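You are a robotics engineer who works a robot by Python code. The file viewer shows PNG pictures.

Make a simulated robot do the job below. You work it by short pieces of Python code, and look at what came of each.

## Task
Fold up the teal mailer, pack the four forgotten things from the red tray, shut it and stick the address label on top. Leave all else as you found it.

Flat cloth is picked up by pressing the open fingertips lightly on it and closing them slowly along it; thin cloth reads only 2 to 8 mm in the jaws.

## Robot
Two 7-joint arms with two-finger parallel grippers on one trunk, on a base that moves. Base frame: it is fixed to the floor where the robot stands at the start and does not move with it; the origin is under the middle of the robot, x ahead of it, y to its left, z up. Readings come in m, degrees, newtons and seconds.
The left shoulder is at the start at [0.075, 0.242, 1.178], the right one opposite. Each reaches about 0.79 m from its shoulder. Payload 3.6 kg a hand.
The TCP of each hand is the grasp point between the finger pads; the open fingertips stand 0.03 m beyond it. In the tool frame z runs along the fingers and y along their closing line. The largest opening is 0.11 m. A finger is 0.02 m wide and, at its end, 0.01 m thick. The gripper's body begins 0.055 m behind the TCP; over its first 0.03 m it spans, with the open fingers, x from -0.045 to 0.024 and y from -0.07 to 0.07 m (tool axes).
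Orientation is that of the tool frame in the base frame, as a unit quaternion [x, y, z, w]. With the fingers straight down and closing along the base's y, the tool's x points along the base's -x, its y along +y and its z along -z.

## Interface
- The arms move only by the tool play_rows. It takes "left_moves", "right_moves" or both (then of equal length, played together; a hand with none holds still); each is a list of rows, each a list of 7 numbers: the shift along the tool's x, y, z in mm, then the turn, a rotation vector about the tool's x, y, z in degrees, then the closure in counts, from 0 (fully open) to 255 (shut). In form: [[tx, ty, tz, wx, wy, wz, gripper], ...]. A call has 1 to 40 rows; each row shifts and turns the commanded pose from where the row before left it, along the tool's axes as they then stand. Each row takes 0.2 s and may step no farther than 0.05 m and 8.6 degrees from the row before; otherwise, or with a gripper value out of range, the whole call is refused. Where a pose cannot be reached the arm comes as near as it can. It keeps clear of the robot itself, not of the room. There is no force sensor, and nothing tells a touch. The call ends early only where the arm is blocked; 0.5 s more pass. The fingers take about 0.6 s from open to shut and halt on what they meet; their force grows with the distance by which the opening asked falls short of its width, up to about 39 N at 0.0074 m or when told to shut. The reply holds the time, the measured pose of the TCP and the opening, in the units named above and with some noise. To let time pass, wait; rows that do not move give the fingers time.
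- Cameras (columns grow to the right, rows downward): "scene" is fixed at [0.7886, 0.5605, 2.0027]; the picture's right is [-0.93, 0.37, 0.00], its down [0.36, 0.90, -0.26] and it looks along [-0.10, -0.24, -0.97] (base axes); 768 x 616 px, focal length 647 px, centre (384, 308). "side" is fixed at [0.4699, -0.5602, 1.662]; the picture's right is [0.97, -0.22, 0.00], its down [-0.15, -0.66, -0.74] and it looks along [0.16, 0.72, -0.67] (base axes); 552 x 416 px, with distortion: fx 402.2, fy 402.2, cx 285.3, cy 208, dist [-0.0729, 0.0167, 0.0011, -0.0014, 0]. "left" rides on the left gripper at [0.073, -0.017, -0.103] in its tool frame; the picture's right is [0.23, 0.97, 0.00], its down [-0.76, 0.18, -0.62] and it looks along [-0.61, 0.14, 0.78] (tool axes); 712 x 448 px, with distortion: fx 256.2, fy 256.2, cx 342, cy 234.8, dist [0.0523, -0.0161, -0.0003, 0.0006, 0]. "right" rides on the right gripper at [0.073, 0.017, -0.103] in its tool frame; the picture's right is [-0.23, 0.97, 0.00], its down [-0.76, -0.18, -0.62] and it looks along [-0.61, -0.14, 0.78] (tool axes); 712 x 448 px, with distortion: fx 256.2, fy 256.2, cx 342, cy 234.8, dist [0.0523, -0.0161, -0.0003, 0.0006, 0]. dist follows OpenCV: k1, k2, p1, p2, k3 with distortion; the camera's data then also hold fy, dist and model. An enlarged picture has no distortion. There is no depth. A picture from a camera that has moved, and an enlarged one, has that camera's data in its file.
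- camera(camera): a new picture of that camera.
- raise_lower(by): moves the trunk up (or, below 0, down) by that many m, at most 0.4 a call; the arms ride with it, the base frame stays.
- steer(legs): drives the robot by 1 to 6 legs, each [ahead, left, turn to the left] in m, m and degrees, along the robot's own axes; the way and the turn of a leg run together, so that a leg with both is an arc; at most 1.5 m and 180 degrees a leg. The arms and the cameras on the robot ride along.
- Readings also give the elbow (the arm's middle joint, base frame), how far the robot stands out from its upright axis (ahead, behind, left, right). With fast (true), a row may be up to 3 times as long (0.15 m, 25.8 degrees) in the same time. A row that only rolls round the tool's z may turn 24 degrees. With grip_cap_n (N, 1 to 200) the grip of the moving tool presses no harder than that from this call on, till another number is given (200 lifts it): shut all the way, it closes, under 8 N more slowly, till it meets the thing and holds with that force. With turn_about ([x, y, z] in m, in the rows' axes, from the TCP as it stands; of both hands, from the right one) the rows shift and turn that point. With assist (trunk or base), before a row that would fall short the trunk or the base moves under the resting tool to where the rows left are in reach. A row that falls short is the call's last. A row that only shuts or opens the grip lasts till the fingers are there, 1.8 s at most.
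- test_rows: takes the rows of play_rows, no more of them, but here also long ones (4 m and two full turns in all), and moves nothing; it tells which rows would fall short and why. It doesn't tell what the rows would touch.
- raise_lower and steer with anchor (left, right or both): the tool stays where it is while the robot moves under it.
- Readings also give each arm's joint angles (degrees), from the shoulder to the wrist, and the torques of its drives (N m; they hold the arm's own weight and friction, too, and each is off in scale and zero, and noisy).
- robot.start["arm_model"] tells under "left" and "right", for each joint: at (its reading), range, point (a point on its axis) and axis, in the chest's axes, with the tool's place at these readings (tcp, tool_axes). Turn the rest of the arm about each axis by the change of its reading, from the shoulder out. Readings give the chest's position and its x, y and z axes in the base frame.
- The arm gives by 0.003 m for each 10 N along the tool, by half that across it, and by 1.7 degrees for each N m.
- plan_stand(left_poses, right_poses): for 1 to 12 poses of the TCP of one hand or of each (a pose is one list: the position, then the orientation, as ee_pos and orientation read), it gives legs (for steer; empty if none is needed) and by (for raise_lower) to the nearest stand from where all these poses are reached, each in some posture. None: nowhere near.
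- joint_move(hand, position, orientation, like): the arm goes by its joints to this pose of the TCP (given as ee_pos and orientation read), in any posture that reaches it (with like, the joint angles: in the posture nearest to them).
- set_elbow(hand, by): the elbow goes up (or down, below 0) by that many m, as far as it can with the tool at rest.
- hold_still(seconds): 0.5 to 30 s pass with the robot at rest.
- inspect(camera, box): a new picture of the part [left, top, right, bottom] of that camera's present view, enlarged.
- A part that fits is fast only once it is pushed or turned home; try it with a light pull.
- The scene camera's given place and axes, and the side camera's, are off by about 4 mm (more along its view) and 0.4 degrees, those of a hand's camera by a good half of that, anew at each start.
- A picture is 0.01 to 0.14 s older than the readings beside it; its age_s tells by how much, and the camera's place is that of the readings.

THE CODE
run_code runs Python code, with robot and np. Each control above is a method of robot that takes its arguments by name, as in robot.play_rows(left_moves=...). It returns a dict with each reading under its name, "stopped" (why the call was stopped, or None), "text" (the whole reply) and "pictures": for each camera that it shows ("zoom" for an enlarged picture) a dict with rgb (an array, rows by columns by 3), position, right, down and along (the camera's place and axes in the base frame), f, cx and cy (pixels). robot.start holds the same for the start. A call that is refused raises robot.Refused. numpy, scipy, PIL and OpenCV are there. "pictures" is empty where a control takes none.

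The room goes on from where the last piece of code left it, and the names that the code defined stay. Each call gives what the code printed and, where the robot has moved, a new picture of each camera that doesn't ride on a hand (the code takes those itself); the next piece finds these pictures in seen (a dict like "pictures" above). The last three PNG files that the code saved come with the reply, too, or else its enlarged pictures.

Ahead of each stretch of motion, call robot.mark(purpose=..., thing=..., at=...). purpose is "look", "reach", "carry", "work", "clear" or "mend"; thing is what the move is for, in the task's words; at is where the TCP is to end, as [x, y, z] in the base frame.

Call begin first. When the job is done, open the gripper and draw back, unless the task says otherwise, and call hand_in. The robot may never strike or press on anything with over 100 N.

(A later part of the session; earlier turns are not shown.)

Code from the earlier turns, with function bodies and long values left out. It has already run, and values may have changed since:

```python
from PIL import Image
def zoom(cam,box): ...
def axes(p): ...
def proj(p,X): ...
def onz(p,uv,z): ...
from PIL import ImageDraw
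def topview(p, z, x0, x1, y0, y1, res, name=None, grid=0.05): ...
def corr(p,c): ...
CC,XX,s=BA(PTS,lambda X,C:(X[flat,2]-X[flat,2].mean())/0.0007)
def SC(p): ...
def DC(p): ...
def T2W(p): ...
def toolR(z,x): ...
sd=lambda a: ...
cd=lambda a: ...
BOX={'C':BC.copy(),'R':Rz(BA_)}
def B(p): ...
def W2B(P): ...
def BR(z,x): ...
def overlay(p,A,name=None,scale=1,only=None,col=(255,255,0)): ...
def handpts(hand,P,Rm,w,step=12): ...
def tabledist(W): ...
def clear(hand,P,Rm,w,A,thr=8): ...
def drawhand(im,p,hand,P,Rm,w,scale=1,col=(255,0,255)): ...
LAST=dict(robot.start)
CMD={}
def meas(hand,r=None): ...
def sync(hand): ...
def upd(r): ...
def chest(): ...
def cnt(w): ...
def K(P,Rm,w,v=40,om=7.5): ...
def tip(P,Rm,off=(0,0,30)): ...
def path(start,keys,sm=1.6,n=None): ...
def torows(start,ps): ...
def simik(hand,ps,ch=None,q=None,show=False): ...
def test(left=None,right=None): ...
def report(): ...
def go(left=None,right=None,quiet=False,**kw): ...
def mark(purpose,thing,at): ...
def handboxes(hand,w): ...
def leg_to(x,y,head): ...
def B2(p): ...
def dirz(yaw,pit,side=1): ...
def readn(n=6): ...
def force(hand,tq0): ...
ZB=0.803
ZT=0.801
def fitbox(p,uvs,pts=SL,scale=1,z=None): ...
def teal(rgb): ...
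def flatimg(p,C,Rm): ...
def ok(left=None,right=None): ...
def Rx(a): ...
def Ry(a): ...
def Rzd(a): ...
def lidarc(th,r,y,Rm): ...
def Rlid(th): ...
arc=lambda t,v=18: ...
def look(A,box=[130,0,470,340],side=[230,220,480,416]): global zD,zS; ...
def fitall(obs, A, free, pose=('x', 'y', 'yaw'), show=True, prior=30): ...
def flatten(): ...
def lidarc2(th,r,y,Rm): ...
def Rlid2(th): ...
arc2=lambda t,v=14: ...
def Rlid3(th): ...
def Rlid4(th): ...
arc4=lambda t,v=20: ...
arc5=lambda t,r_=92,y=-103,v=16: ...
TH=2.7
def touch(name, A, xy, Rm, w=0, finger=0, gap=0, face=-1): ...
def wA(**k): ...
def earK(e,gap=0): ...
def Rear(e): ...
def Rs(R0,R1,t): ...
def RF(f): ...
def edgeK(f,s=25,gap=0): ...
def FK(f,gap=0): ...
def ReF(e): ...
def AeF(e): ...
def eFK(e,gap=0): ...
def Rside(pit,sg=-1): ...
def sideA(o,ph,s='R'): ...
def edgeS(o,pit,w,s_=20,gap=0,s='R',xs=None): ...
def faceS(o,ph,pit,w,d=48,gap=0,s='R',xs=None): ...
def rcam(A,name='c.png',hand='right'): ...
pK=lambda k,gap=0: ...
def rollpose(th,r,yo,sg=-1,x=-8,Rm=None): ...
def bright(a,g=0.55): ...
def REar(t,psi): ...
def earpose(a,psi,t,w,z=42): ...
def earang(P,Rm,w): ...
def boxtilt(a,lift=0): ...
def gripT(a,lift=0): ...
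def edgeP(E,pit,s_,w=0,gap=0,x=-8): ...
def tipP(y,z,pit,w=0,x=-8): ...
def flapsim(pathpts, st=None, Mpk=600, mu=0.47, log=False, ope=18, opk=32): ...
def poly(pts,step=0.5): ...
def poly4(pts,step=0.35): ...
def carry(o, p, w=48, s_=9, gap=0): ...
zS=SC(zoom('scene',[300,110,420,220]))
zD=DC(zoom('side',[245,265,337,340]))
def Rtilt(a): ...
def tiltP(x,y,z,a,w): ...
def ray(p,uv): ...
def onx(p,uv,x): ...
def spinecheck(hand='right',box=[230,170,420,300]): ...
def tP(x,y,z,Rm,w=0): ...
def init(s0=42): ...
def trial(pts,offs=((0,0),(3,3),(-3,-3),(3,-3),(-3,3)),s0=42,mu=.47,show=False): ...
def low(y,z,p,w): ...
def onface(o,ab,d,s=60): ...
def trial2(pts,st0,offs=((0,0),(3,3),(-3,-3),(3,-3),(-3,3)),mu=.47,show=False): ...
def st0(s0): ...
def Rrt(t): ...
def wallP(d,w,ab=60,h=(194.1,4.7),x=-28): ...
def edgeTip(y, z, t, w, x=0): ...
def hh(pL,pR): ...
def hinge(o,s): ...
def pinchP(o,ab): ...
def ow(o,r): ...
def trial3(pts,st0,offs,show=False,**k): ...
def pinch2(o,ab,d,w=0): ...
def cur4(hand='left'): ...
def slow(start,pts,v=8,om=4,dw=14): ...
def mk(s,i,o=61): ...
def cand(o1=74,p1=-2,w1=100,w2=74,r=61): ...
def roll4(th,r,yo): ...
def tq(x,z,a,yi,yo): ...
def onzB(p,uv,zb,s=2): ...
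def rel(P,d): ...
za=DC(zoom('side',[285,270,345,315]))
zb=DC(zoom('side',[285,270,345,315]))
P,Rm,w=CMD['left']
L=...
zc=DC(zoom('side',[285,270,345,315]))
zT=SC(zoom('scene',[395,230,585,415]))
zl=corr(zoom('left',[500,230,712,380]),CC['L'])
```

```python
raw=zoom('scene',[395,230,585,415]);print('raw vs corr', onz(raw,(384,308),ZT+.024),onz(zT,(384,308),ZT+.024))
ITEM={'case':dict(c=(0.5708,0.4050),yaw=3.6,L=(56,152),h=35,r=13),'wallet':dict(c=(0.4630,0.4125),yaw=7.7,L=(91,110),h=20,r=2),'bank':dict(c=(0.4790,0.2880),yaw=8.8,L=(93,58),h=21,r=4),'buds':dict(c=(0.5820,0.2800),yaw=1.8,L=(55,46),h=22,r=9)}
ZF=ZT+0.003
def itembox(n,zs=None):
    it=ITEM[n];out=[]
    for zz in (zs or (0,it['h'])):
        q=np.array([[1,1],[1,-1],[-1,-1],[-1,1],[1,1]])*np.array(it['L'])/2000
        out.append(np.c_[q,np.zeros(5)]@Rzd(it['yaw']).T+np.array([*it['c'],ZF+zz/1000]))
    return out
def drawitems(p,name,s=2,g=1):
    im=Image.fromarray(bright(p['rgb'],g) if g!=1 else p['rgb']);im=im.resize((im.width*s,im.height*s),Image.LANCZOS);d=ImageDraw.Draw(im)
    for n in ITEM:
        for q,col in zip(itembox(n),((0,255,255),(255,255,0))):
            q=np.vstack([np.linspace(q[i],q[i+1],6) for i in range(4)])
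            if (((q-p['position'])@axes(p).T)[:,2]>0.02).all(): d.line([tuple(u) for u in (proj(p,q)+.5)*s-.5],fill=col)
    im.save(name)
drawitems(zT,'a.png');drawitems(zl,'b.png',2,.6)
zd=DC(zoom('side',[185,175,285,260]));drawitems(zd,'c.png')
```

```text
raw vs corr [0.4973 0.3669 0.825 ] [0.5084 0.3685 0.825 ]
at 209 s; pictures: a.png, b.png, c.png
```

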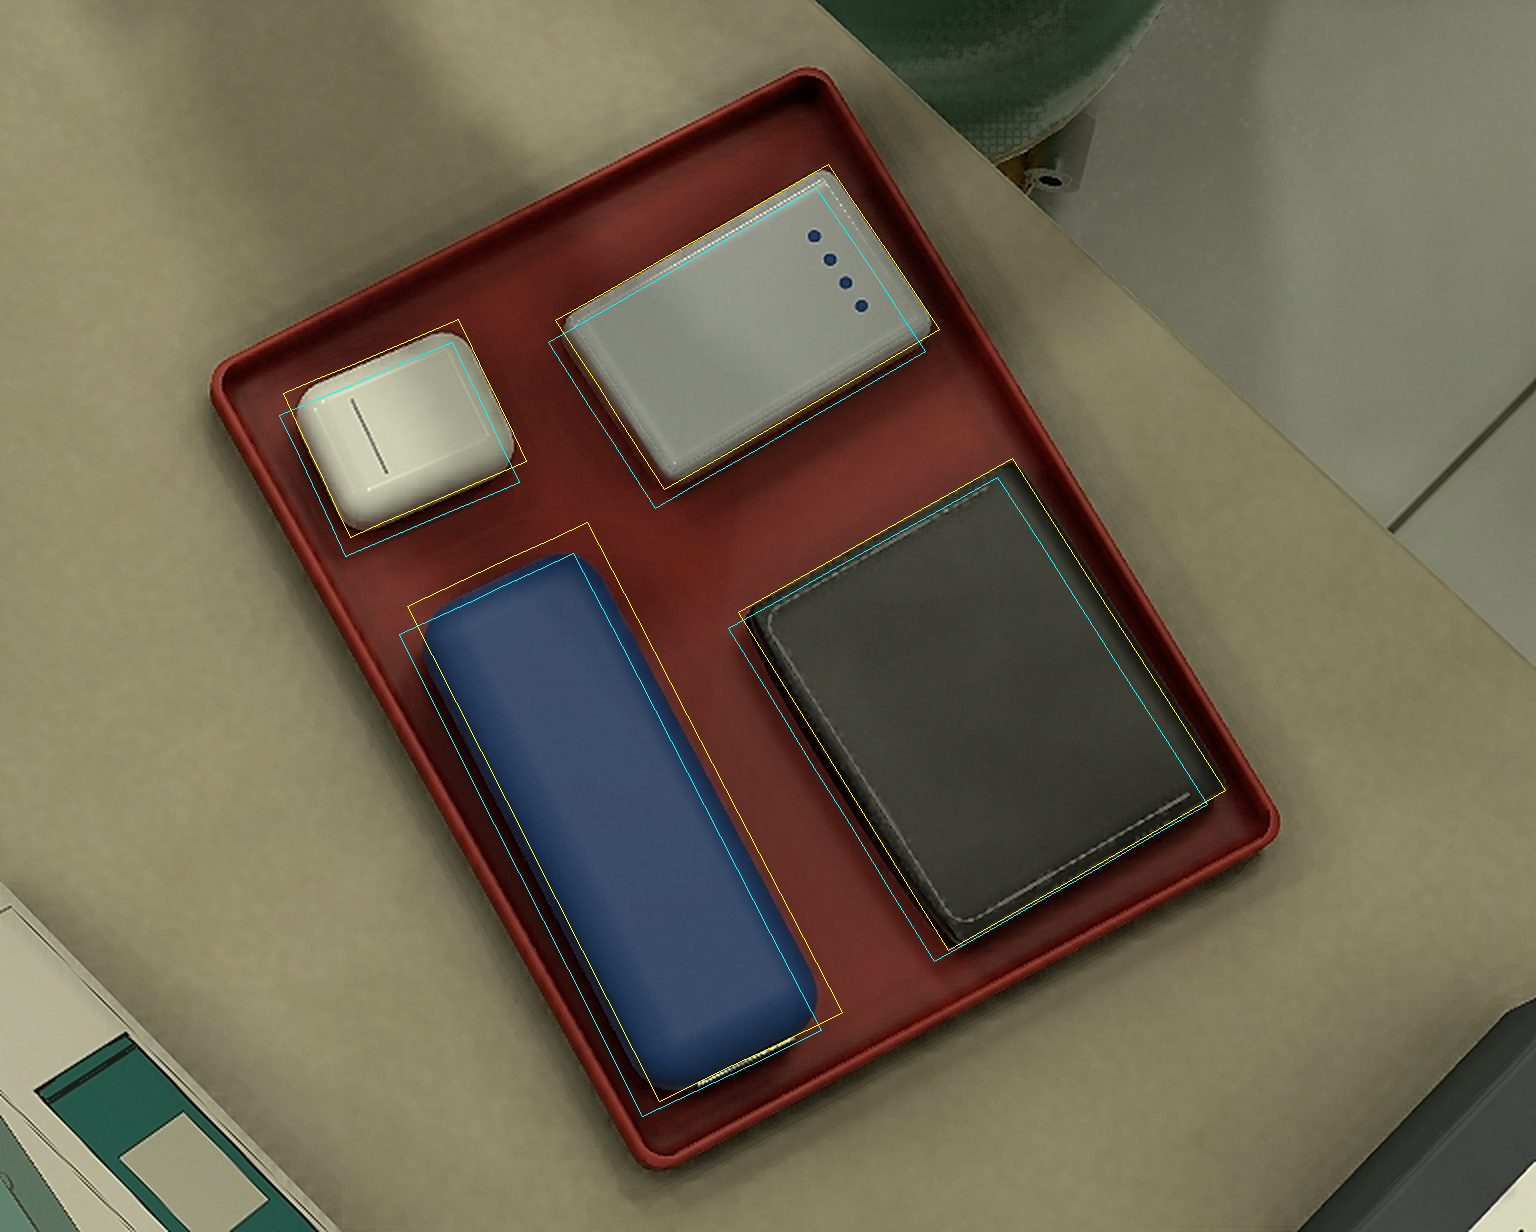

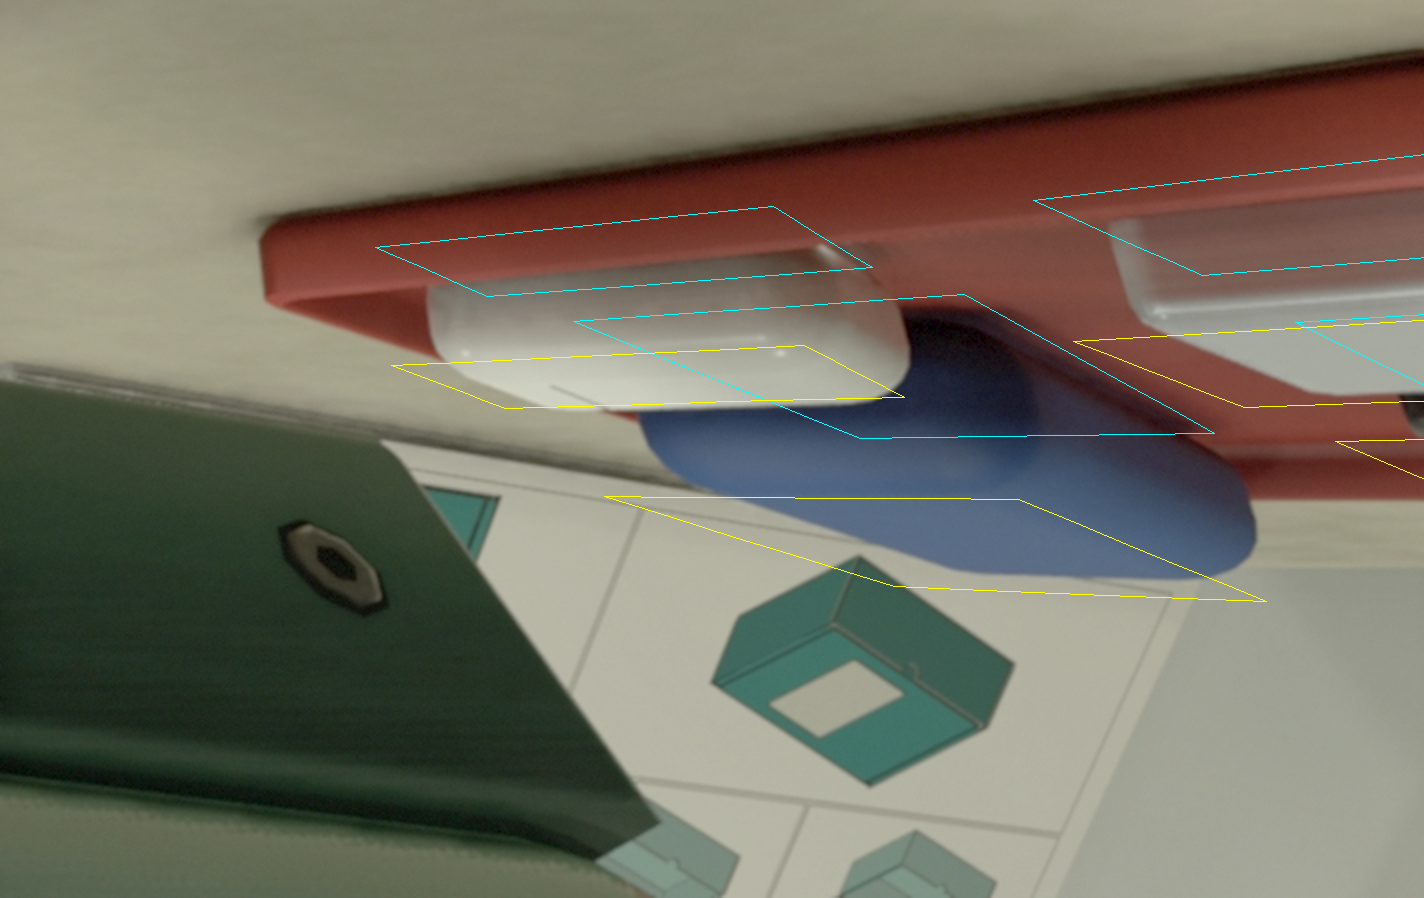

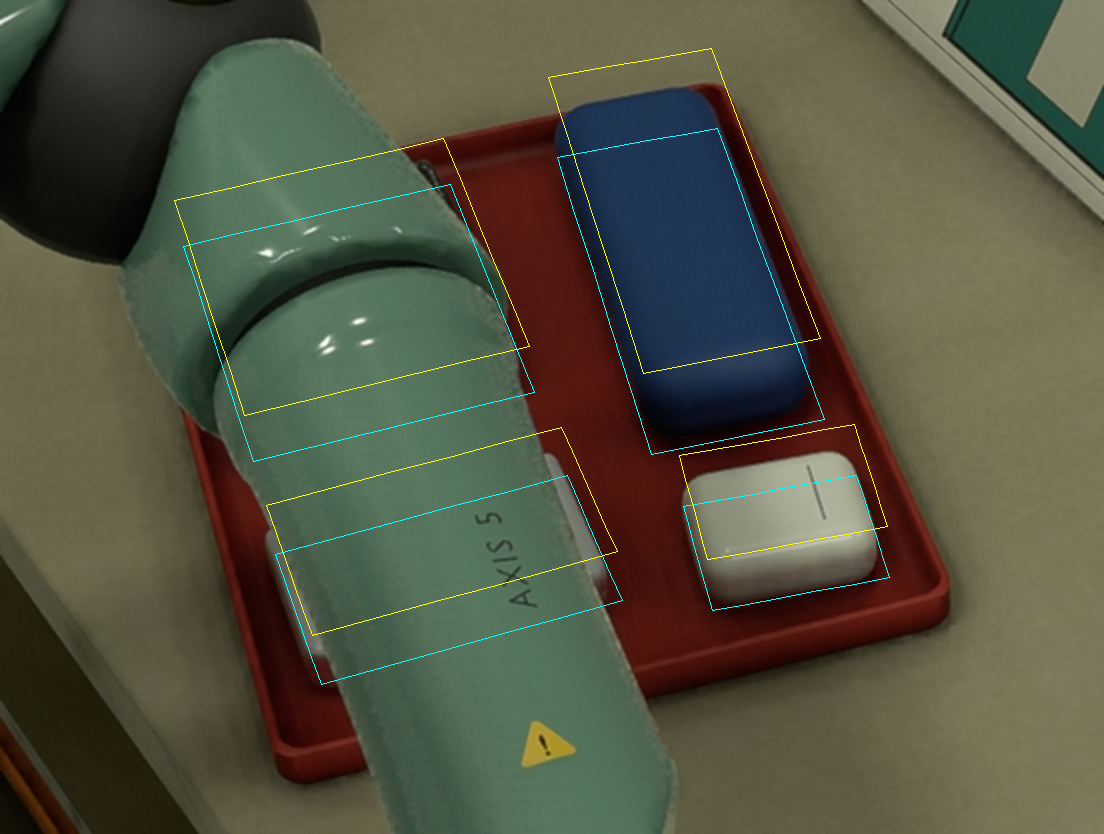

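```python
for n,dx,h in (('case',-.002,32),('wallet',-.002,18),('bank',-.002,17),('buds',-.002,21)):
    it=ITEM[n];it['c']=(it['c'][0]+dx,it['c'][1]);it['h']=h
HX,HZ=76.5,71.5
def lidax(b): return np.array([-cd(b),0,sd(b)]),np.array([-sd(b),0,-cd(b)])
def wingP(sg,b,ph,s=98,d=38,g=15,w=0):
    u,n=lidax(b);y=np.array([0,sg,0.]);e=y*cd(ph)+n*sd(ph);m=-y*sd(ph)+n*cd(ph)
    c=np.array([HX,0,HZ])+s*u+107*y+d*e-TH/2*m;Rm=BR(-u*cd(g)-e*sd(g),e*cd(g)-u*sd(g))
    return tip(B(c),Rm),Rm,w
def Rfw(p,cam=1): return BR([cd(p),0,-sd(p)],[0,cam,0])     # pointing back and down, closing in the x-z plane
def Rdown(yaw,t=0):   # camera towards world direction yaw, wrist leaning t degrees to the camera side
    c=np.array([cd(yaw),sd(yaw),0]);return toolR(-c*sd(t)-np.array([0,0,cd(t)]),c)
BOXnow=dict(C=BOX['C'].copy(),R=BOX['R'].copy())
def setbox(tx,ty,yaw): BOX.update(C=T2W([tx,ty,ZB]),R=Rzd(yaw))
def chain(hand,keys,q=None,start=None):
    st=start or CMD[hand];q=np.array(LAST[hand+'_joint angles']) if q is None else q;out=[]
    for k in keys:
        ps=path(st,[K(*k,35,7)],sm=.5);q,wst=simik(hand,ps,q=q);st=k;out.append((q.astype(int).tolist(),wst[:3].tolist()))
    return out
print(robot.start['arm_model']['left'].keys() if isinstance(robot.start['arm_model']['left'],dict) else '')
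for tx in (0.12,0.16):
    setbox(tx,0.268,20);print('tx',tx)
    for hd,sg in (('left',1),('right',-1)):
        ks=[wingP(sg,90,0,s=160),wingP(sg,90,0),wingP(sg,92,45),wingP(sg,92,95),wingP(sg,60,95),wingP(sg,34,95),wingP(sg,34,95,s=160,d=60)]
        if hd=='left': ks+=[tP(-110,60,230,Rfw(70)),tP(-45,20,200,Rfw(85)),tP(-45,20,105,Rfw(62)),tP(-70,20,62,Rfw(70))]
        else: ks+=[tP(-40,-200,200,Rtilt(30)),tP(90,-50,120,Rtilt(10)),tP(90,-50,40,Rtilt(10))]
        for r in chain(hd,ks): print(' ',hd,r)
BOX.update(C=BOXnow['C'].copy(),R=BOXnow['R'].copy())
```

```text
dict_keys(['at', 'range', 'point', 'axis', 'slides', 'tcp', 'tool_axes'])
tx 0.12
  left ([98, 33, -76, 81, 134, -113, -3], [0.0, 0.0, 30.3])
  left ([90, 34, -75, 82, 125, -106, -7], [0.0, 0.0, 32.8])
  left ([94, 38, -83, 98, 115, -98, 47], [0.0, 0.0, 40.2])
  left ([104, 28, -94, 100, 113, -102, 111], [0.0, 0.0, 42.9])
  left ([92, 32, -101, 131, 71, -116, 147], [0.0, 0.0, 13.0])
  left ([53, 32, -94, 129, 14, -124, 138], [0.0, 0.0, 11.1])
  left ([32, 30, -83, 138, -1, -126, 122], [0.0, 0.0, 6.0])
  left ([111, 23, -88, 131, 123, -116, 57], [24.9, 2.6, 0.0])
  left ([106, 17, -90, 103, 128, -110, 33], [0.0, 0.0, 17.7])
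  left ([96, 15, -103, 119, 88, -106, 52], [0.0, 0.0, 25.5])
  left ([90, 16, -103, 116, 89, -103, 49], [0.0, 0.0, 26.5])
  right ([96, 31, -73, 78, 134, -116, -5], [0.0, 0.0, 30.3])
  right ([89, 32, -73, 79, 125, -109, -10], [0.0, 0.0, 32.8])
  right ([94, 37, -81, 96, 115, -99, 43], [0.0, 0.0, 40.0])
  right ([103, 28, -93, 99, 112, -102, 107], [0.0, 0.0, 44.5])
  right ([89, 34, -99, 131, 68, -113, 141], [0.0, 0.0, 13.1])
  right ([53, 35, -93, 129, 11, -118, 134], [0.0, 0.0, 10.9])
  right ([33, 33, -83, 139, -1, -121, 121], [0.0, 0.0, 4.8])
  right ([29, -23, -1, 138, 47, -164, 53], [24.2, 6.4, 0.0])
  right ([55, -20, -11, 76, 57, -156, 82], [22.1, 5.8, 0.0])
  right ([54, -5, -33, 72, 62, -130, 79], [0.0, 0.0, 8.7])
tx 0.16
  left ([97, 27, -73, 66, 132, -116, -10], [0.0, 0.0, 31.6])
  left ([90, 27, -72, 68, 124, -110, -14], [0.0, 0.0, 34.1])
  left ([93, 33, -79, 87, 115, -101, 40], [0.0, 0.0, 41.1])
  left ([101, 25, -91, 90, 112, -104, 104], [0.0, 0.0, 48.4])
  left ([88, 33, -96, 124, 67, -110, 136], [0.0, 0.0, 20.4])
  left ([56, 33, -91, 124, 14, -115, 133], [0.0, 0.0, 17.7])
  left ([37, 31, -80, 134, 3, -120, 122], [0.0, 0.0, 9.8])
  left ([106, 25, -85, 125, 121, -119, 51], [0.7, 0.1, 0.0])
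  left ([103, 16, -88, 94, 127, -113, 27], [0.0, 0.0, 24.8])
  left ([93, 17, -98, 111, 86, -105, 42], [0.0, 0.0, 32.5])
  left ([88, 17, -98, 109, 88, -103, 39], [0.0, 0.0, 33.6])
  right ([96, 24, -70, 62, 132, -119, -12], [0.0, 0.0, 32.4])
  right ([89, 24, -69, 64, 123, -112, -17], [0.0, 0.0, 34.8])
  right ([92, 31, -77, 84, 115, -102, 37], [0.0, 0.0, 41.6])
  right ([100, 24, -89, 88, 111, -104, 100], [0.0, 0.0, 47.2])
  right ([87, 33, -94, 123, 65, -107, 131], [0.0, 0.0, 21.1])
  right ([56, 34, -90, 123, 11, -109, 130], [0.0, 0.0, 18.1])
  right ([38, 33, -80, 135, 3, -116, 120], [0.0, 0.0, 9.5])
  right ([65, 43, -48, 129, 102, -135, 112], [0.0, 0.0, 2.6])
  right ([85, 7, -71, 61, 98, -111, 85], [0.0, 0.0, 20.8])
  right ([78, 5, -74, 56, 88, -99, 78], [0.0, 0.0, 28.2])
at 209 s; pictures: none, as the robot has not moved
```

```python
A=wA(K=90,lid=8,oL=90,sL=88,iL=92,sR=88,iR=92)
P,Rm,w=CMD['left'];Pb=BOX['R'].T@(P-BOX['C']);Rb=BOX['R'].T@Rm
Rr=path(CMD['right'],[K(*tP(2,-8,14,Rrt(14),60),14),K(*tP(-14,-14,60,Rrt(13),20),28),K(*tP(-38,-30,110,Rrt(12),20),35),K(*tP(-55,-95,170,Rrt(12),24),42)],sm=1.4)
for p in Rr: print(W2B(p[0]).round(),round(p[2]),clear('right',*p,A,10),hh(CMD['left'],p))
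setbox(0.160,0.268,20.);BOXnew=dict(C=BOX['C'].copy(),R=BOX['R'].copy());Pn=BOX['C']+BOX['R']@Pb;Rn=BOX['R']@Rb
print('parked clear',clear('right',*Rr[-1],A,40))
BOX.update(C=BOXnow['C'].copy(),R=BOXnow['R'].copy())
L=[(P,Rm,14.),(P,Rm,0.),(P,Rm,0.),(P,Rm,0.),(P,Rm,0.)]+path((P,Rm,0.),[K(Pn,Rn,0,20)],sm=2.5)
print(ok(left=L,right=Rr),len(Rr))
for i,p in enumerate(L):
    Rb_=p[1]@Rb.T;BOX.update(C=p[0]-Rb_@Pb,R=Rb_);pr=Rr[min(i,len(Rr)-1)];print(i,clear('right',*pr,A,15),hh(p,pr))
BOX.update(C=BOXnow['C'].copy(),R=BOXnow['R'].copy())
```

```text
[  7. -13.  31.] 68 ['base/f- -0', 'K/body 9', 'lid/body -5', 'tuck/wrist -1', 'wR/wrist 8', 'table 1'] 42
[  2. -15.  43.] 59 ['lid/body -2', 'tuck/wrist 2'] 45
[ -5. -18.  63.] 43 ['lid/body 2', 'tuck/wrist 9'] 49
[-14. -22.  88.] 25 ['lid/body 7'] 54
[-26. -29. 115.] 20 [] 67
[-38. -42. 142.] 20 [] 81
[-46. -67. 168.] 22 [] 105
[-52. -92. 190.] 23 [] 131
[ -55. -101.  199.] 24 [] 142
parked clear []
left 16 rows: every row is in reach | own (array([  60.,   32.,  -77.,  109.,   57., -100.,  105.]), array([ 0. ,  0. , 30.6,  3.4]))
right 9 rows: every row is in reach | own (array([  86.,   60.,  -72.,  116.,  129., -108.,   -5.]), array([ 0. ,  0. , 27.9,  5.3]))
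True 9
0 ['base/f- -0', 'K/body 9', 'lid/body -5', 'tuck/wrist -1', 'wR/wrist 8', 'table 1'] 42
1 ['base/f+ 12', 'lid/body -2', 'tuck/wrist 2', 'wR/wrist 13', 'table 13'] 45
2 ['lid/body 2', 'tuck/wrist 9'] 49
3 ['lid/body 7'] 54
4 [] 67
5 [] 85
6 [] 119
7 [] 159
8 [] 186
9 [] 203
10 [] 220
11 [] 237
12 [] 255
13 [] 270
14 [] 280
15 [] 284
at 209 s; pictures: scene, side
```

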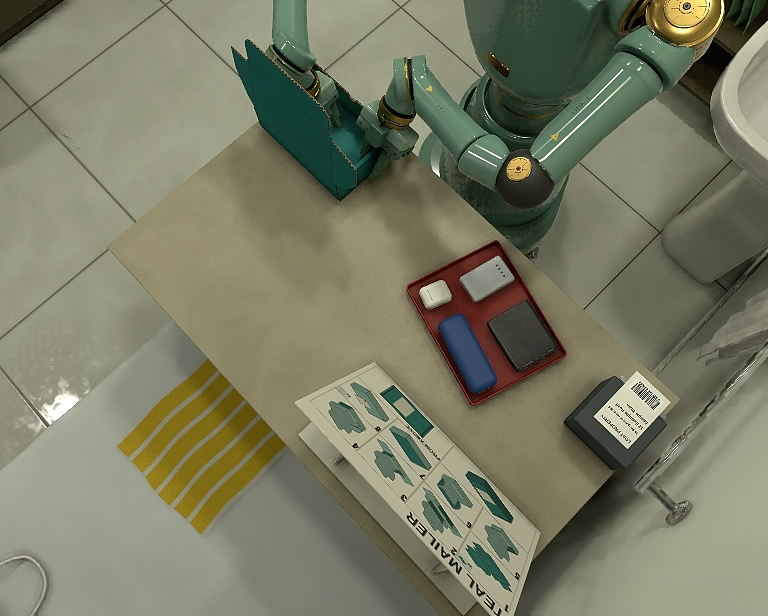

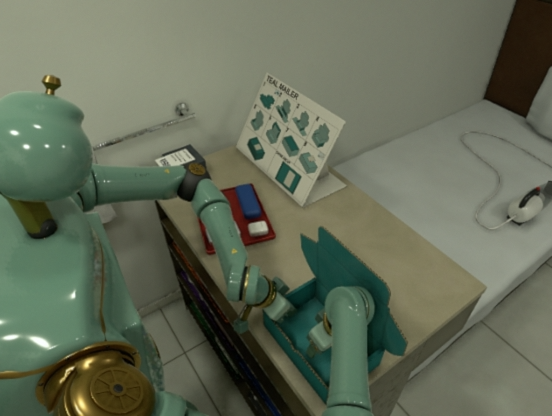

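```python
Rr=[CMD['right']]*2+path(CMD['right'],[K(*tP(-2,-8,14,Rrt(14),60),14),K(*tP(-18,-14,60,Rrt(13),20),28),K(*tP(-36,-30,110,Rrt(12),20),35),K(*tP(-38,-80,165,Rrt(12),24),42)],sm=1.4)
L=[(P,Rm,14.)]+[(P,Rm,0.)]*5+path((P,Rm,0.),[K(Pn,Rn,0,20)],sm=2.5)
if ok(left=L,right=Rr):
    mark('carry','teal mailer',Pn)
    go(left=L,right=Rr,grip_cap_n=25)
    BOX.update(C=BOXnew['C'].copy(),R=BOXnew['R'].copy())
    look(A,box=[230,60,500,320],side=[200,170,420,370]);report()
```

```text
left 17 rows: every row is in reach | own (array([  60.,   32.,  -76.,  109.,   57., -100.,  105.]), array([ 0. ,  0. , 30.6,  3.4]))
right 10 rows: every row is in reach | own (array([  86.,   56.,  -73.,  113.,  128., -109.,   -4.]), array([ 0. ,  0. , 31.1,  5.9]))
t 212.9 rows 17
left B [ 47.8 253.7  40.1] err mm [-0.1 -2.8  0.2] deg [-0.2 -0.1 -0. ] w 9.0 q [83, 32, -104, 109, 61, -86, 118]
right B [-39.7 -86.4 193.8] err mm [-1.7 -0.2 -0.5] deg [ 0.1 -0.1 -0.1] w 24.2 q [82, 56, -67, 114, 128, -112, -2]
left B [-16.6 115.6  40.1] err mm [ 0.1 -2.8  0.2] deg [-0.2 -0.2 -0. ] w 9.0 q [83, 32, -104, 109, 61, -86, 118]
right B [ -84.9 -228.9  193.8] err mm [-1.7 -0.3 -0.5] deg [ 0.1 -0.1 -0.1] w 24.2 q [82, 56, -67, 114, 128, -112, -2]
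at 213 s; pictures: scene, side, a.png, b.png
```

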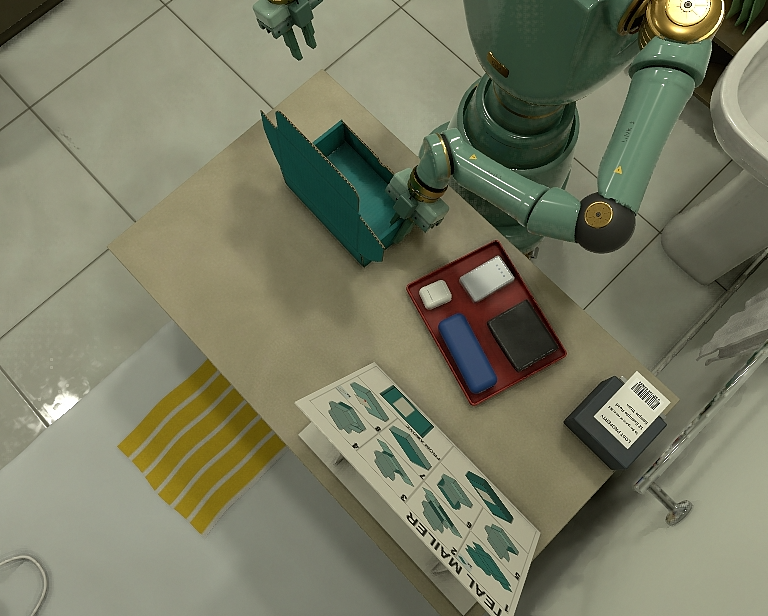

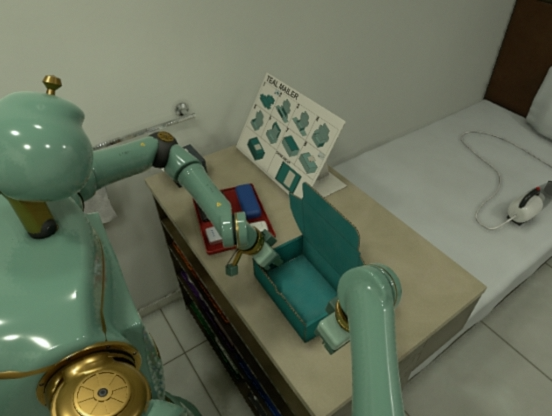

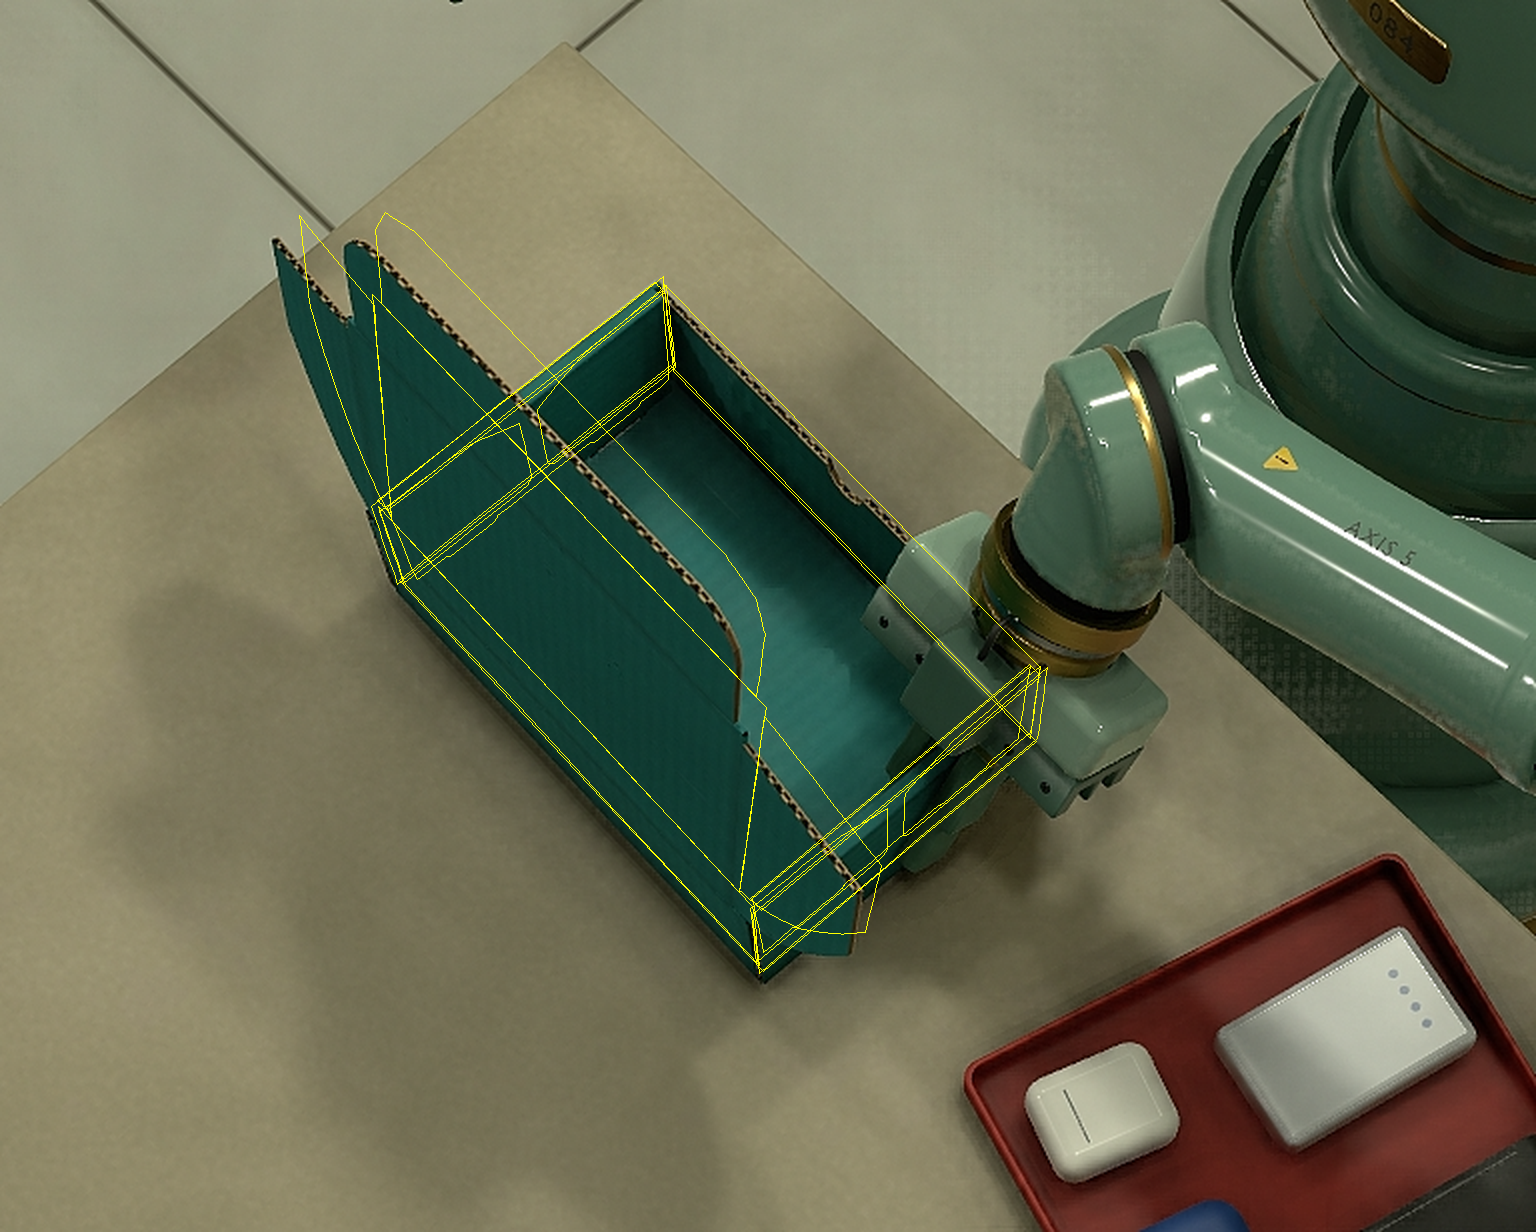

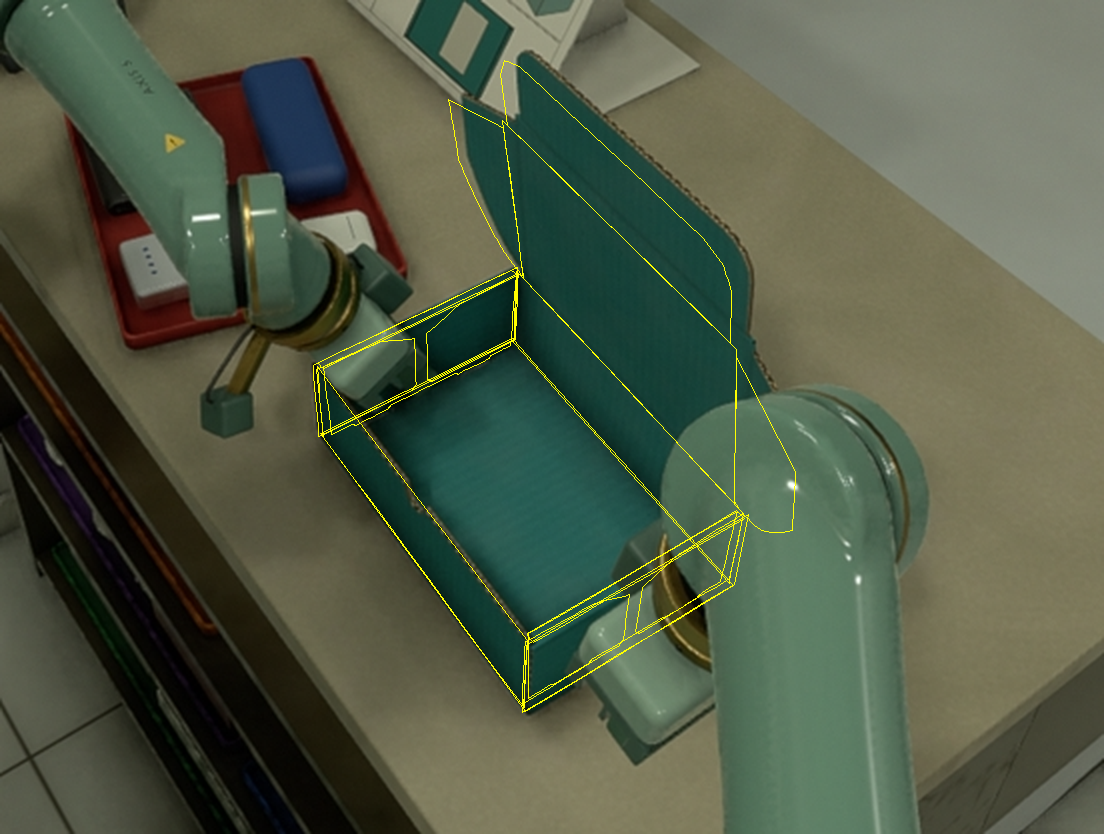

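```python
zr=SC(zoom('scene',[305,115,375,175]));Image.fromarray(bright(zr['rgb'],.45)).resize((zr['rgb'].shape[1]*2,zr['rgb'].shape[0]*2),Image.LANCZOS).save('c.png')
pL=corr(robot.camera(camera='left')['pictures']['left'],CC['L'])
obs=[(zS,2,'wR',(269,-169,-1.3),(275,241)),(zS,2,'wL',(269,169,-1.3),(858,890)),(zD,2,'wL',(269,169),(466,96)),
(zD,2,'wL',(291,107),(513,124)),(zS,2,'wR',(291,-107,-1.3),(348,320)),(zS,2,'K',(76.5,118,-2.7),(763,982)),(zS,2,'oR',(-76.5,-189.5,-1.3),(661,283)),(zS,2,'oL',(76.5,189.5,-1.3),(750,906)),
(zD,2,'oR',(-76.5,-189.5,-1.3),(527,637)),(zD,2,'oR',(-76.5,-118,-2.7),(526,713)),(zD,2,'oL',(-76.5,189.5,-1.3),(315,366)),(zD,2,'oL',(76.5,189.5,-1.3),(520,268))]
A=fitall(obs,wA(lid=3,K=89.5),['lid','wR','wL'])
overlay(zS,A,'a.png',2);overlay(pL,A,'b.png',2);report()
```

```text
pose {'x': 0.5, 'y': 1.6, 'yaw': -0.3} {'K': 89.5, 'wR': 7.6, 'lid': 5.5, 'eKL': 90.0, 'eKR': 90.0, 'F': 89.5, 'eFL': 90.0, 'eFR': 90.0, 'oR': 90.0, 'sR': 88.0, 'iR': 92.0, 'oL': 90.0, 'sL': 88.0, 'iL': 92.0, 'wL': -0.4} T [0.161  0.2692 0.803 ] yaw 19.7 
res [[-2.0, -8.0], [-1.0, -1.0], [-3.0, -5.0], [3.0, -4.0], [6.0, 2.0], [-5.0, -3.0], [-1.0, -3.0], [6.0, 13.0], [3.0, 5.0], [1.0, -0.0], [-0.0, -6.0], [-4.0, -2.0]]
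left B [-18.2 114.3  40.1] err mm [ 0.1 -2.8  0.2] deg [-0.2 -0.2 -0. ] w 9.0 q [83, 32, -104, 109, 61, -86, 118]
right B [ -84.7 -230.6  193.8] err mm [-1.7 -0.3 -0.5] deg [ 0.1 -0.1 -0.1] w 24.2 q [82, 56, -67, 114, 128, -112, -2]
at 213 s; pictures: c.png, a.png, b.png
```

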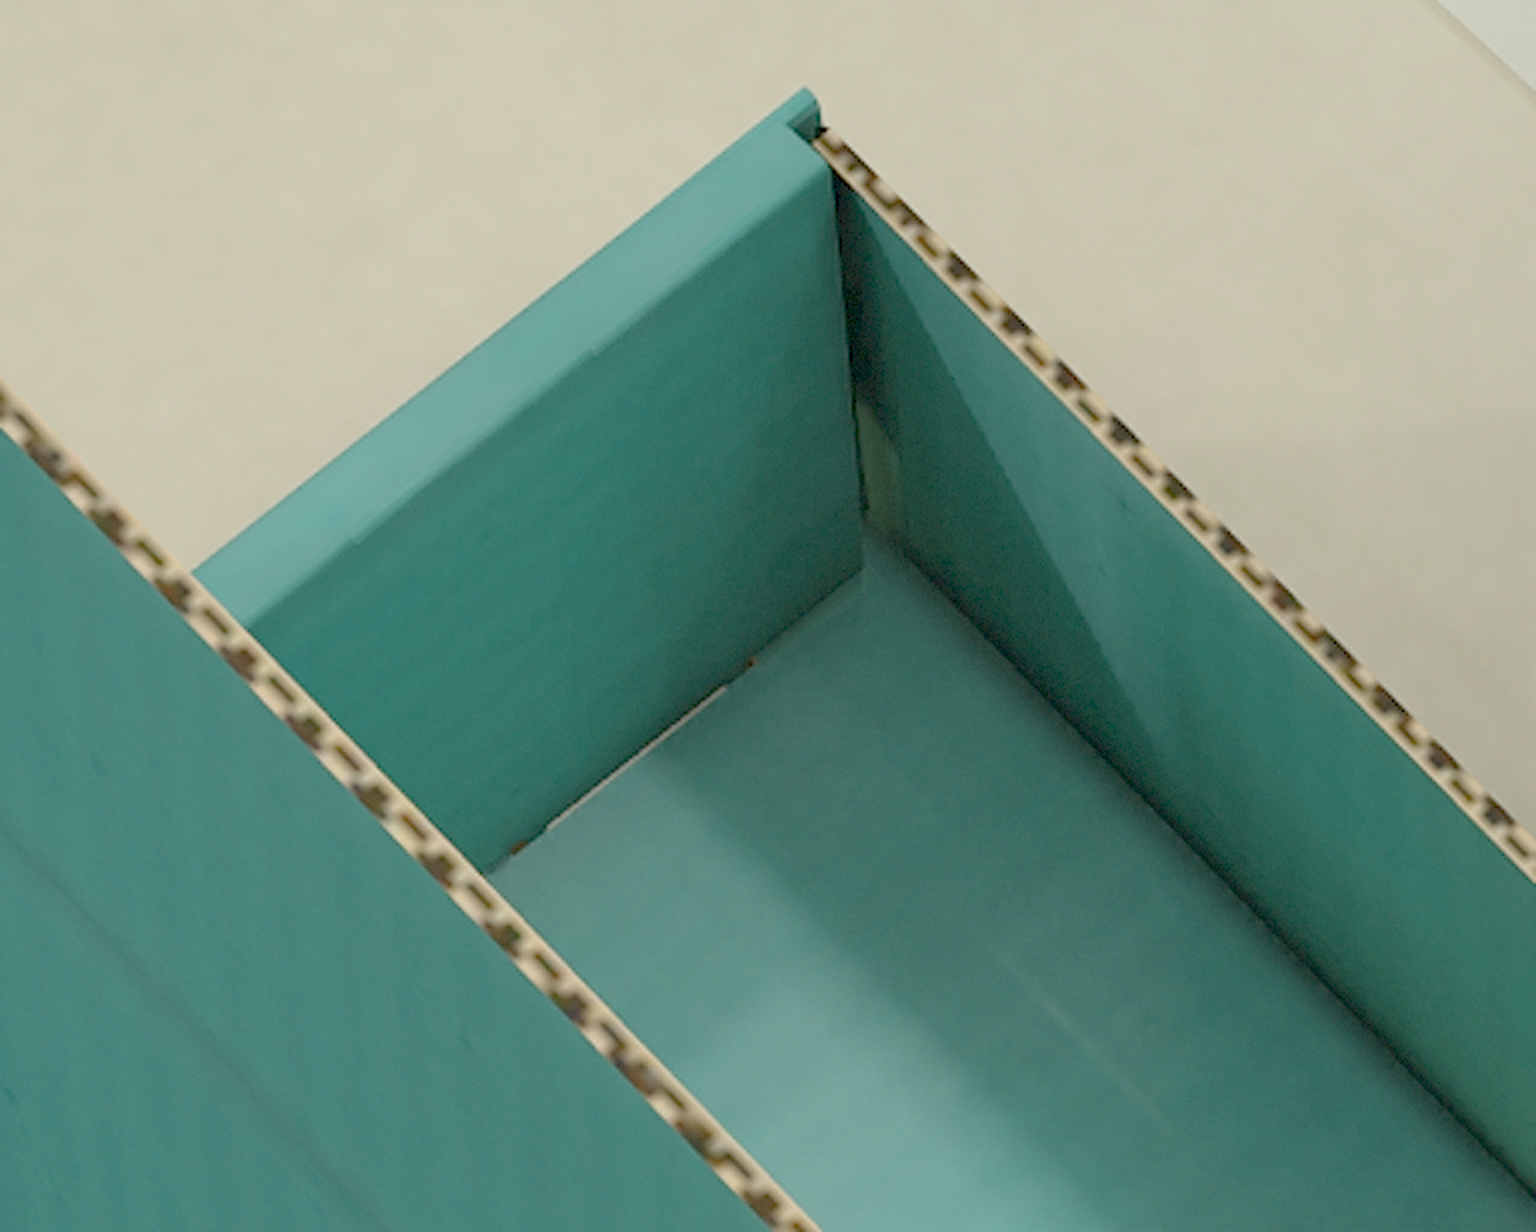

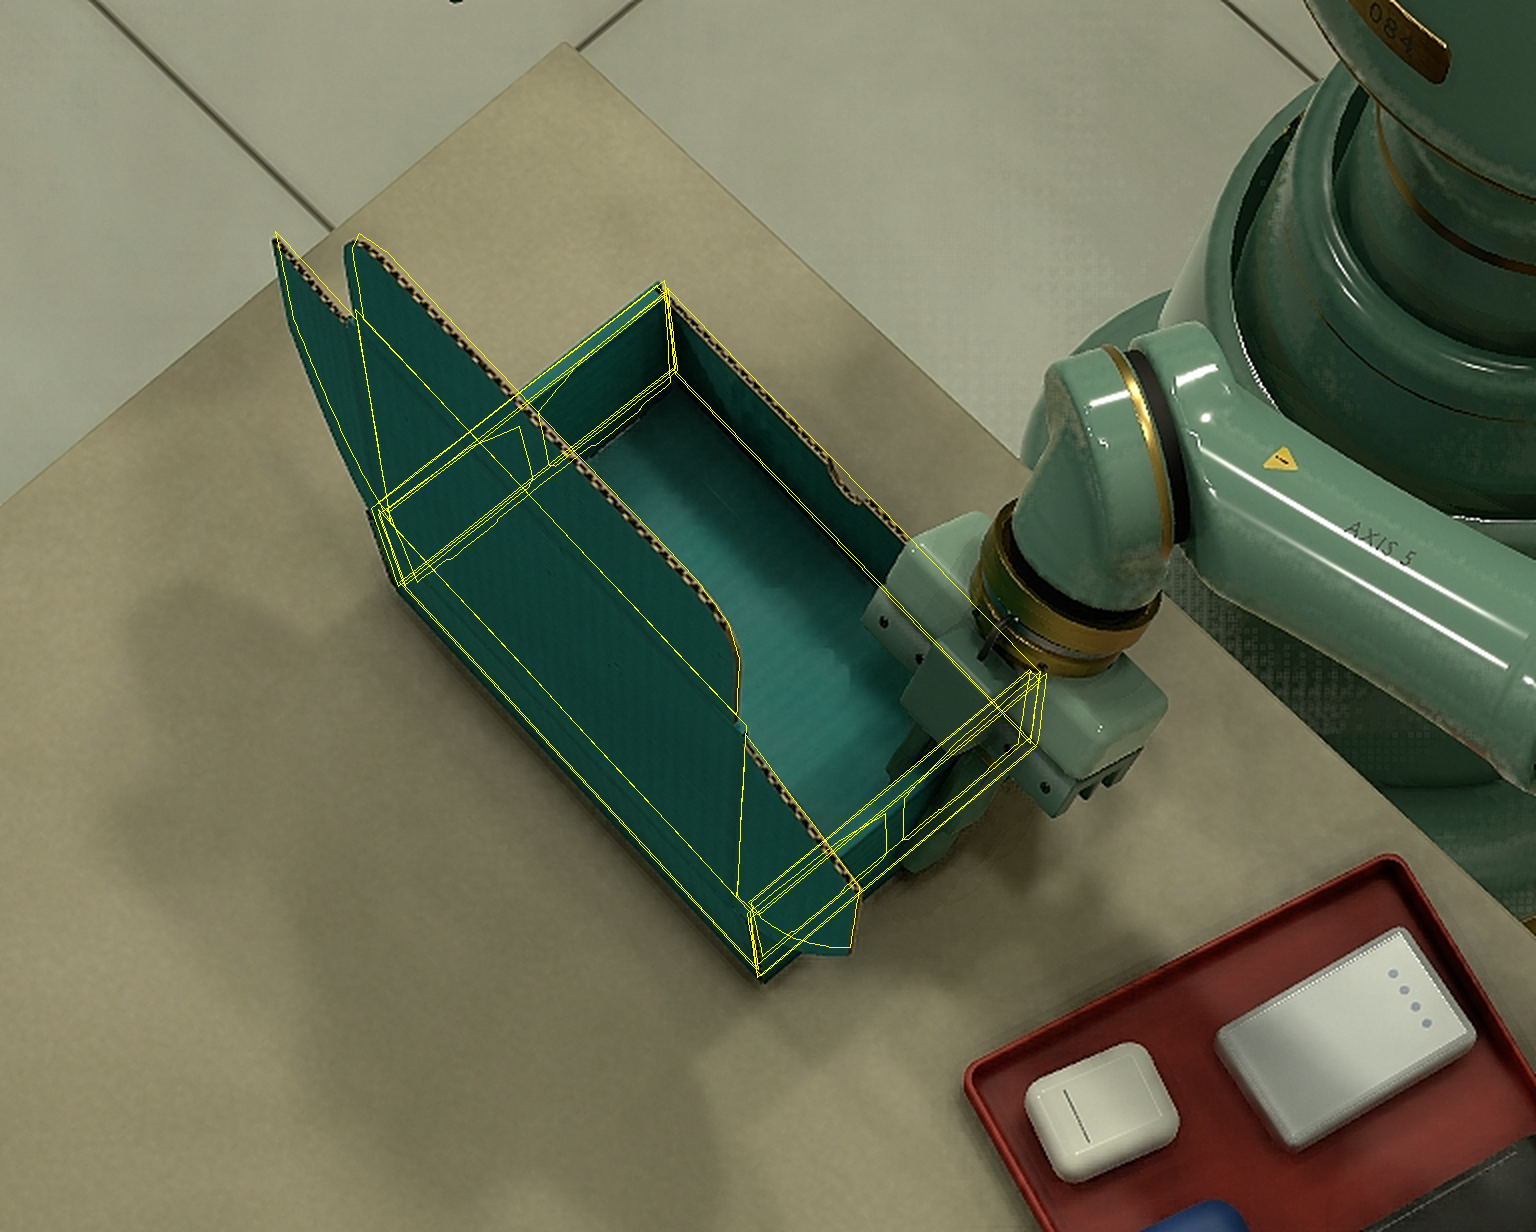

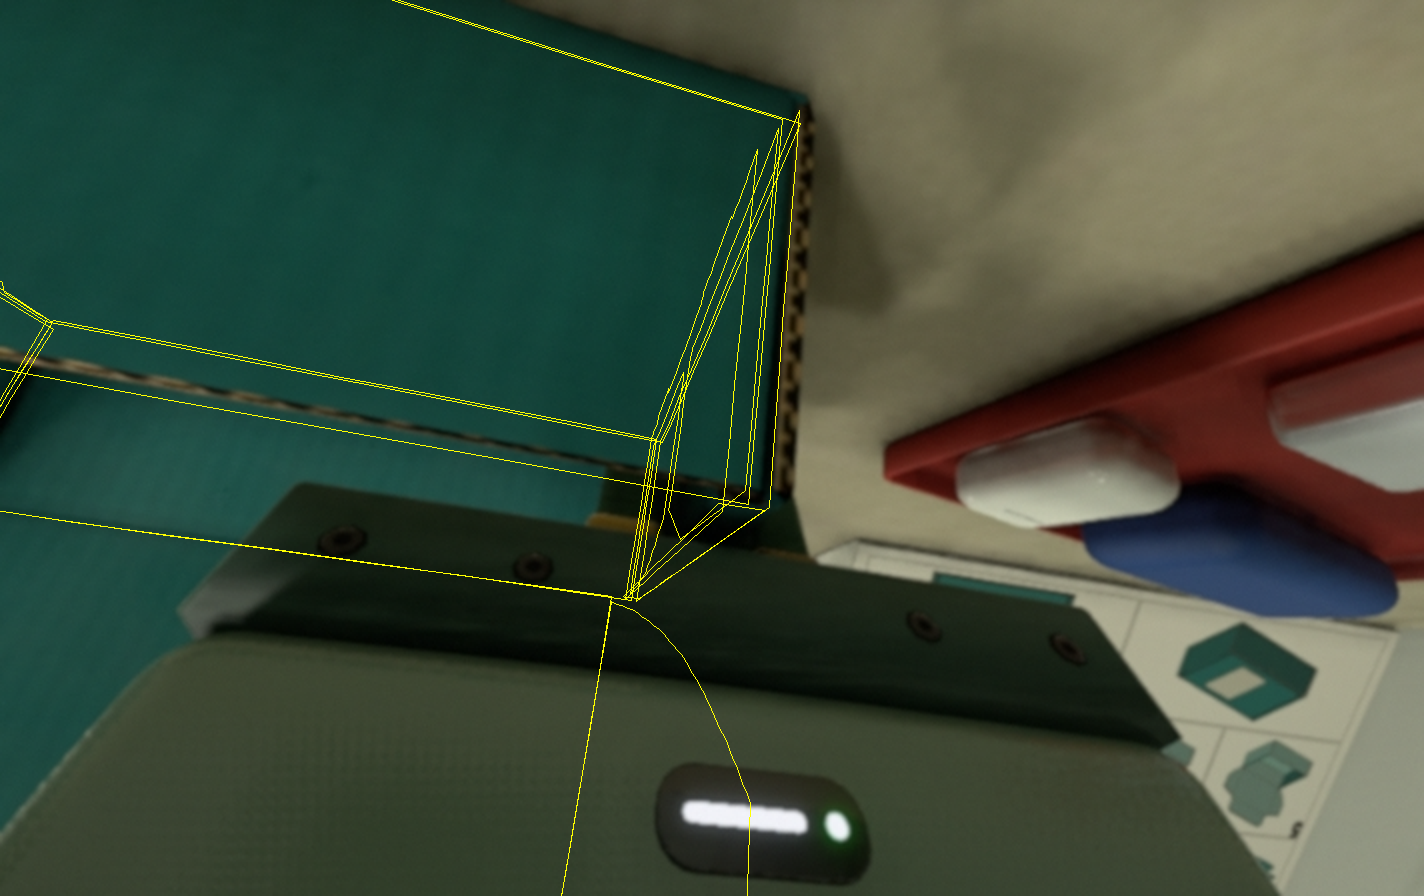

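```python
def wP(x,y,z,Rm,w): return tip(np.array([x,y,ZT+z/1000]),Rm),Rm,w     # fingertip centre, z in mm over the table
YB=np.degrees(np.arctan2(BOX['R'][1,0],BOX['R'][0,0]))
print(robot.start['arm_model']['left']['range'])
up=tP(-50,116,120,Rtilt(25),26)
for n,cy,t in (('wallet',97.7,8),('wallet',277.7,8),('bank',188.8,10),('case',93.6,0),('case',273.6,0),('buds',181.8,15)):
    c=ITEM[n]['c'];Rm=Rdown(cy,t);dy=(180 if n!='case' else (90 if cy<180 else 270))
    ks=[up,wP(*c,90,Rm,100),wP(*c,6,Rm,100),wP(*c,130,Rm,100),tP(0,-38,100,Rdown(YB+dy,t),100),tP(0,-38,3,Rdown(YB+dy,t),100)]
    print(n,cy,[ (r[0],r[1][0],r[1][2]) for r in chain('left',ks)[2:6:3]],min(r[1][2] for r in chain('left',ks)))
```

```text
[[-66.0, 170.0], [-23.0, 147.0], [-147.0, 147.0], [2.0, 144.0], [-164.0, 164.0], [-164.0, 164.0], [-172.0, 172.0]]
wallet 97.7 [([65, 67, -73, 86, 112, -88, -59], 0.0, 45.2), ([79, 1, -91, 68, 93, -94, 99], 0.0, 24.4)] 18.9
wallet 277.7 [([77, 66, -90, 96, 97, -89, 139], 0.0, 29.7), ([79, 1, -90, 68, 93, -95, 99], 0.0, 24.4)] 20.3
bank 188.8 [([70, 65, -86, 115, 86, -81, 68], 0.0, 24.3), ([78, 2, -90, 71, 90, -95, 101], 0.0, 25.1)] 18.5
case 93.6 [([73, 46, -73, 65, 104, -96, -58], 0.0, 53.3), ([78, -2, -86, 58, 101, -100, 2], 0.0, 20.9)] 20.9
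case 273.6 [([79, 47, -84, 65, 108, -91, 121], 0.0, 46.0), ([97, -7, -123, 58, 128, -72, 172], 0.0, 0.0)] 0.0
buds 181.8 [([71, 51, -81, 97, 86, -79, 54], 0.0, 42.2), ([78, 3, -91, 75, 84, -95, 105], 0.0, 26.4)] 21.0
at 213 s; pictures: none, as the robot has not moved
```

```python
sync('left');P,Rm,w=CMD['left']
c=ITEM['wallet']['c'];Rw=Rdown(277.7,6)
tp=W2B(P+Rm@np.array([0,0,.03]))
L=[(P,Rm,22.)]+path((P,Rm,22.),[K(*tP(tp[0]-8,tp[1],tp[2]+25,Rm,28),22),K(*tP(-32,tp[1]+2,88,Rtilt(27),30),30),K(*tP(-40,190,110,Rdown(YB+195,20),50),42),K(*wP(c[0]+.003,c[1],62,Rw,106),42)],sm=1.8)
for p in L: print(W2B(p[0]).round(),round(p[2]),clear('left',*p,A,6))
if ok(left=L):
    mark('reach','black wallet',wP(*c,6,Rw,0)[0])
    go(left=L,grip_cap_n=200)
    pL=corr(robot.camera(camera='left')['pictures']['left'],CC['L']);drawitems(pL,'a.png',2,.7)
```

```text
[-18. 114.  40.] 22 ['eFL/body 6', 'oL/body 4', 'sL/body 4', 'iL/body 3']
[-20. 114.  46.] 23 []
[-26. 114.  63.] 27 []
[-35. 115.  88.] 29 []
[-43. 124. 111.] 32 []
[-48. 148. 125.] 39 []
[-49. 179. 133.] 47 []
[-50. 207. 134.] 55 []
[-50. 233. 129.] 61 []
[-50. 259. 123.] 67 []
[-50. 286. 118.] 74 []
[-50. 312. 112.] 80 []
[-51. 338. 107.] 86 []
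[-51. 364. 101.] 93 []
[-51. 390.  96.] 99 []
[-51. 411.  91.] 104 []
[-51. 419.  90.] 106 []
left 17 rows: every row is in reach | own (array([ 82.,  69., -87.,  99., 106., -97., 140.]), array([ 0. ,  0. , 23.9,  8.2]))
t 217.9 rows 17
left B [-49.3 420.6  89.4] err mm [ 1.5  1.9 -0.4] deg [ 0.3 -0.2  0. ] w 106.3 q [94, 69, -101, 99, 107, -92, 139]
right B [ -84.4 -230.2  193.6] err mm [-1.4  0.1 -0.7] deg [ 0.1 -0.1 -0.1] w 24.2 q [82, 56, -67, 114, 129, -112, -1]
at 218 s; pictures: scene, side, a.png
```

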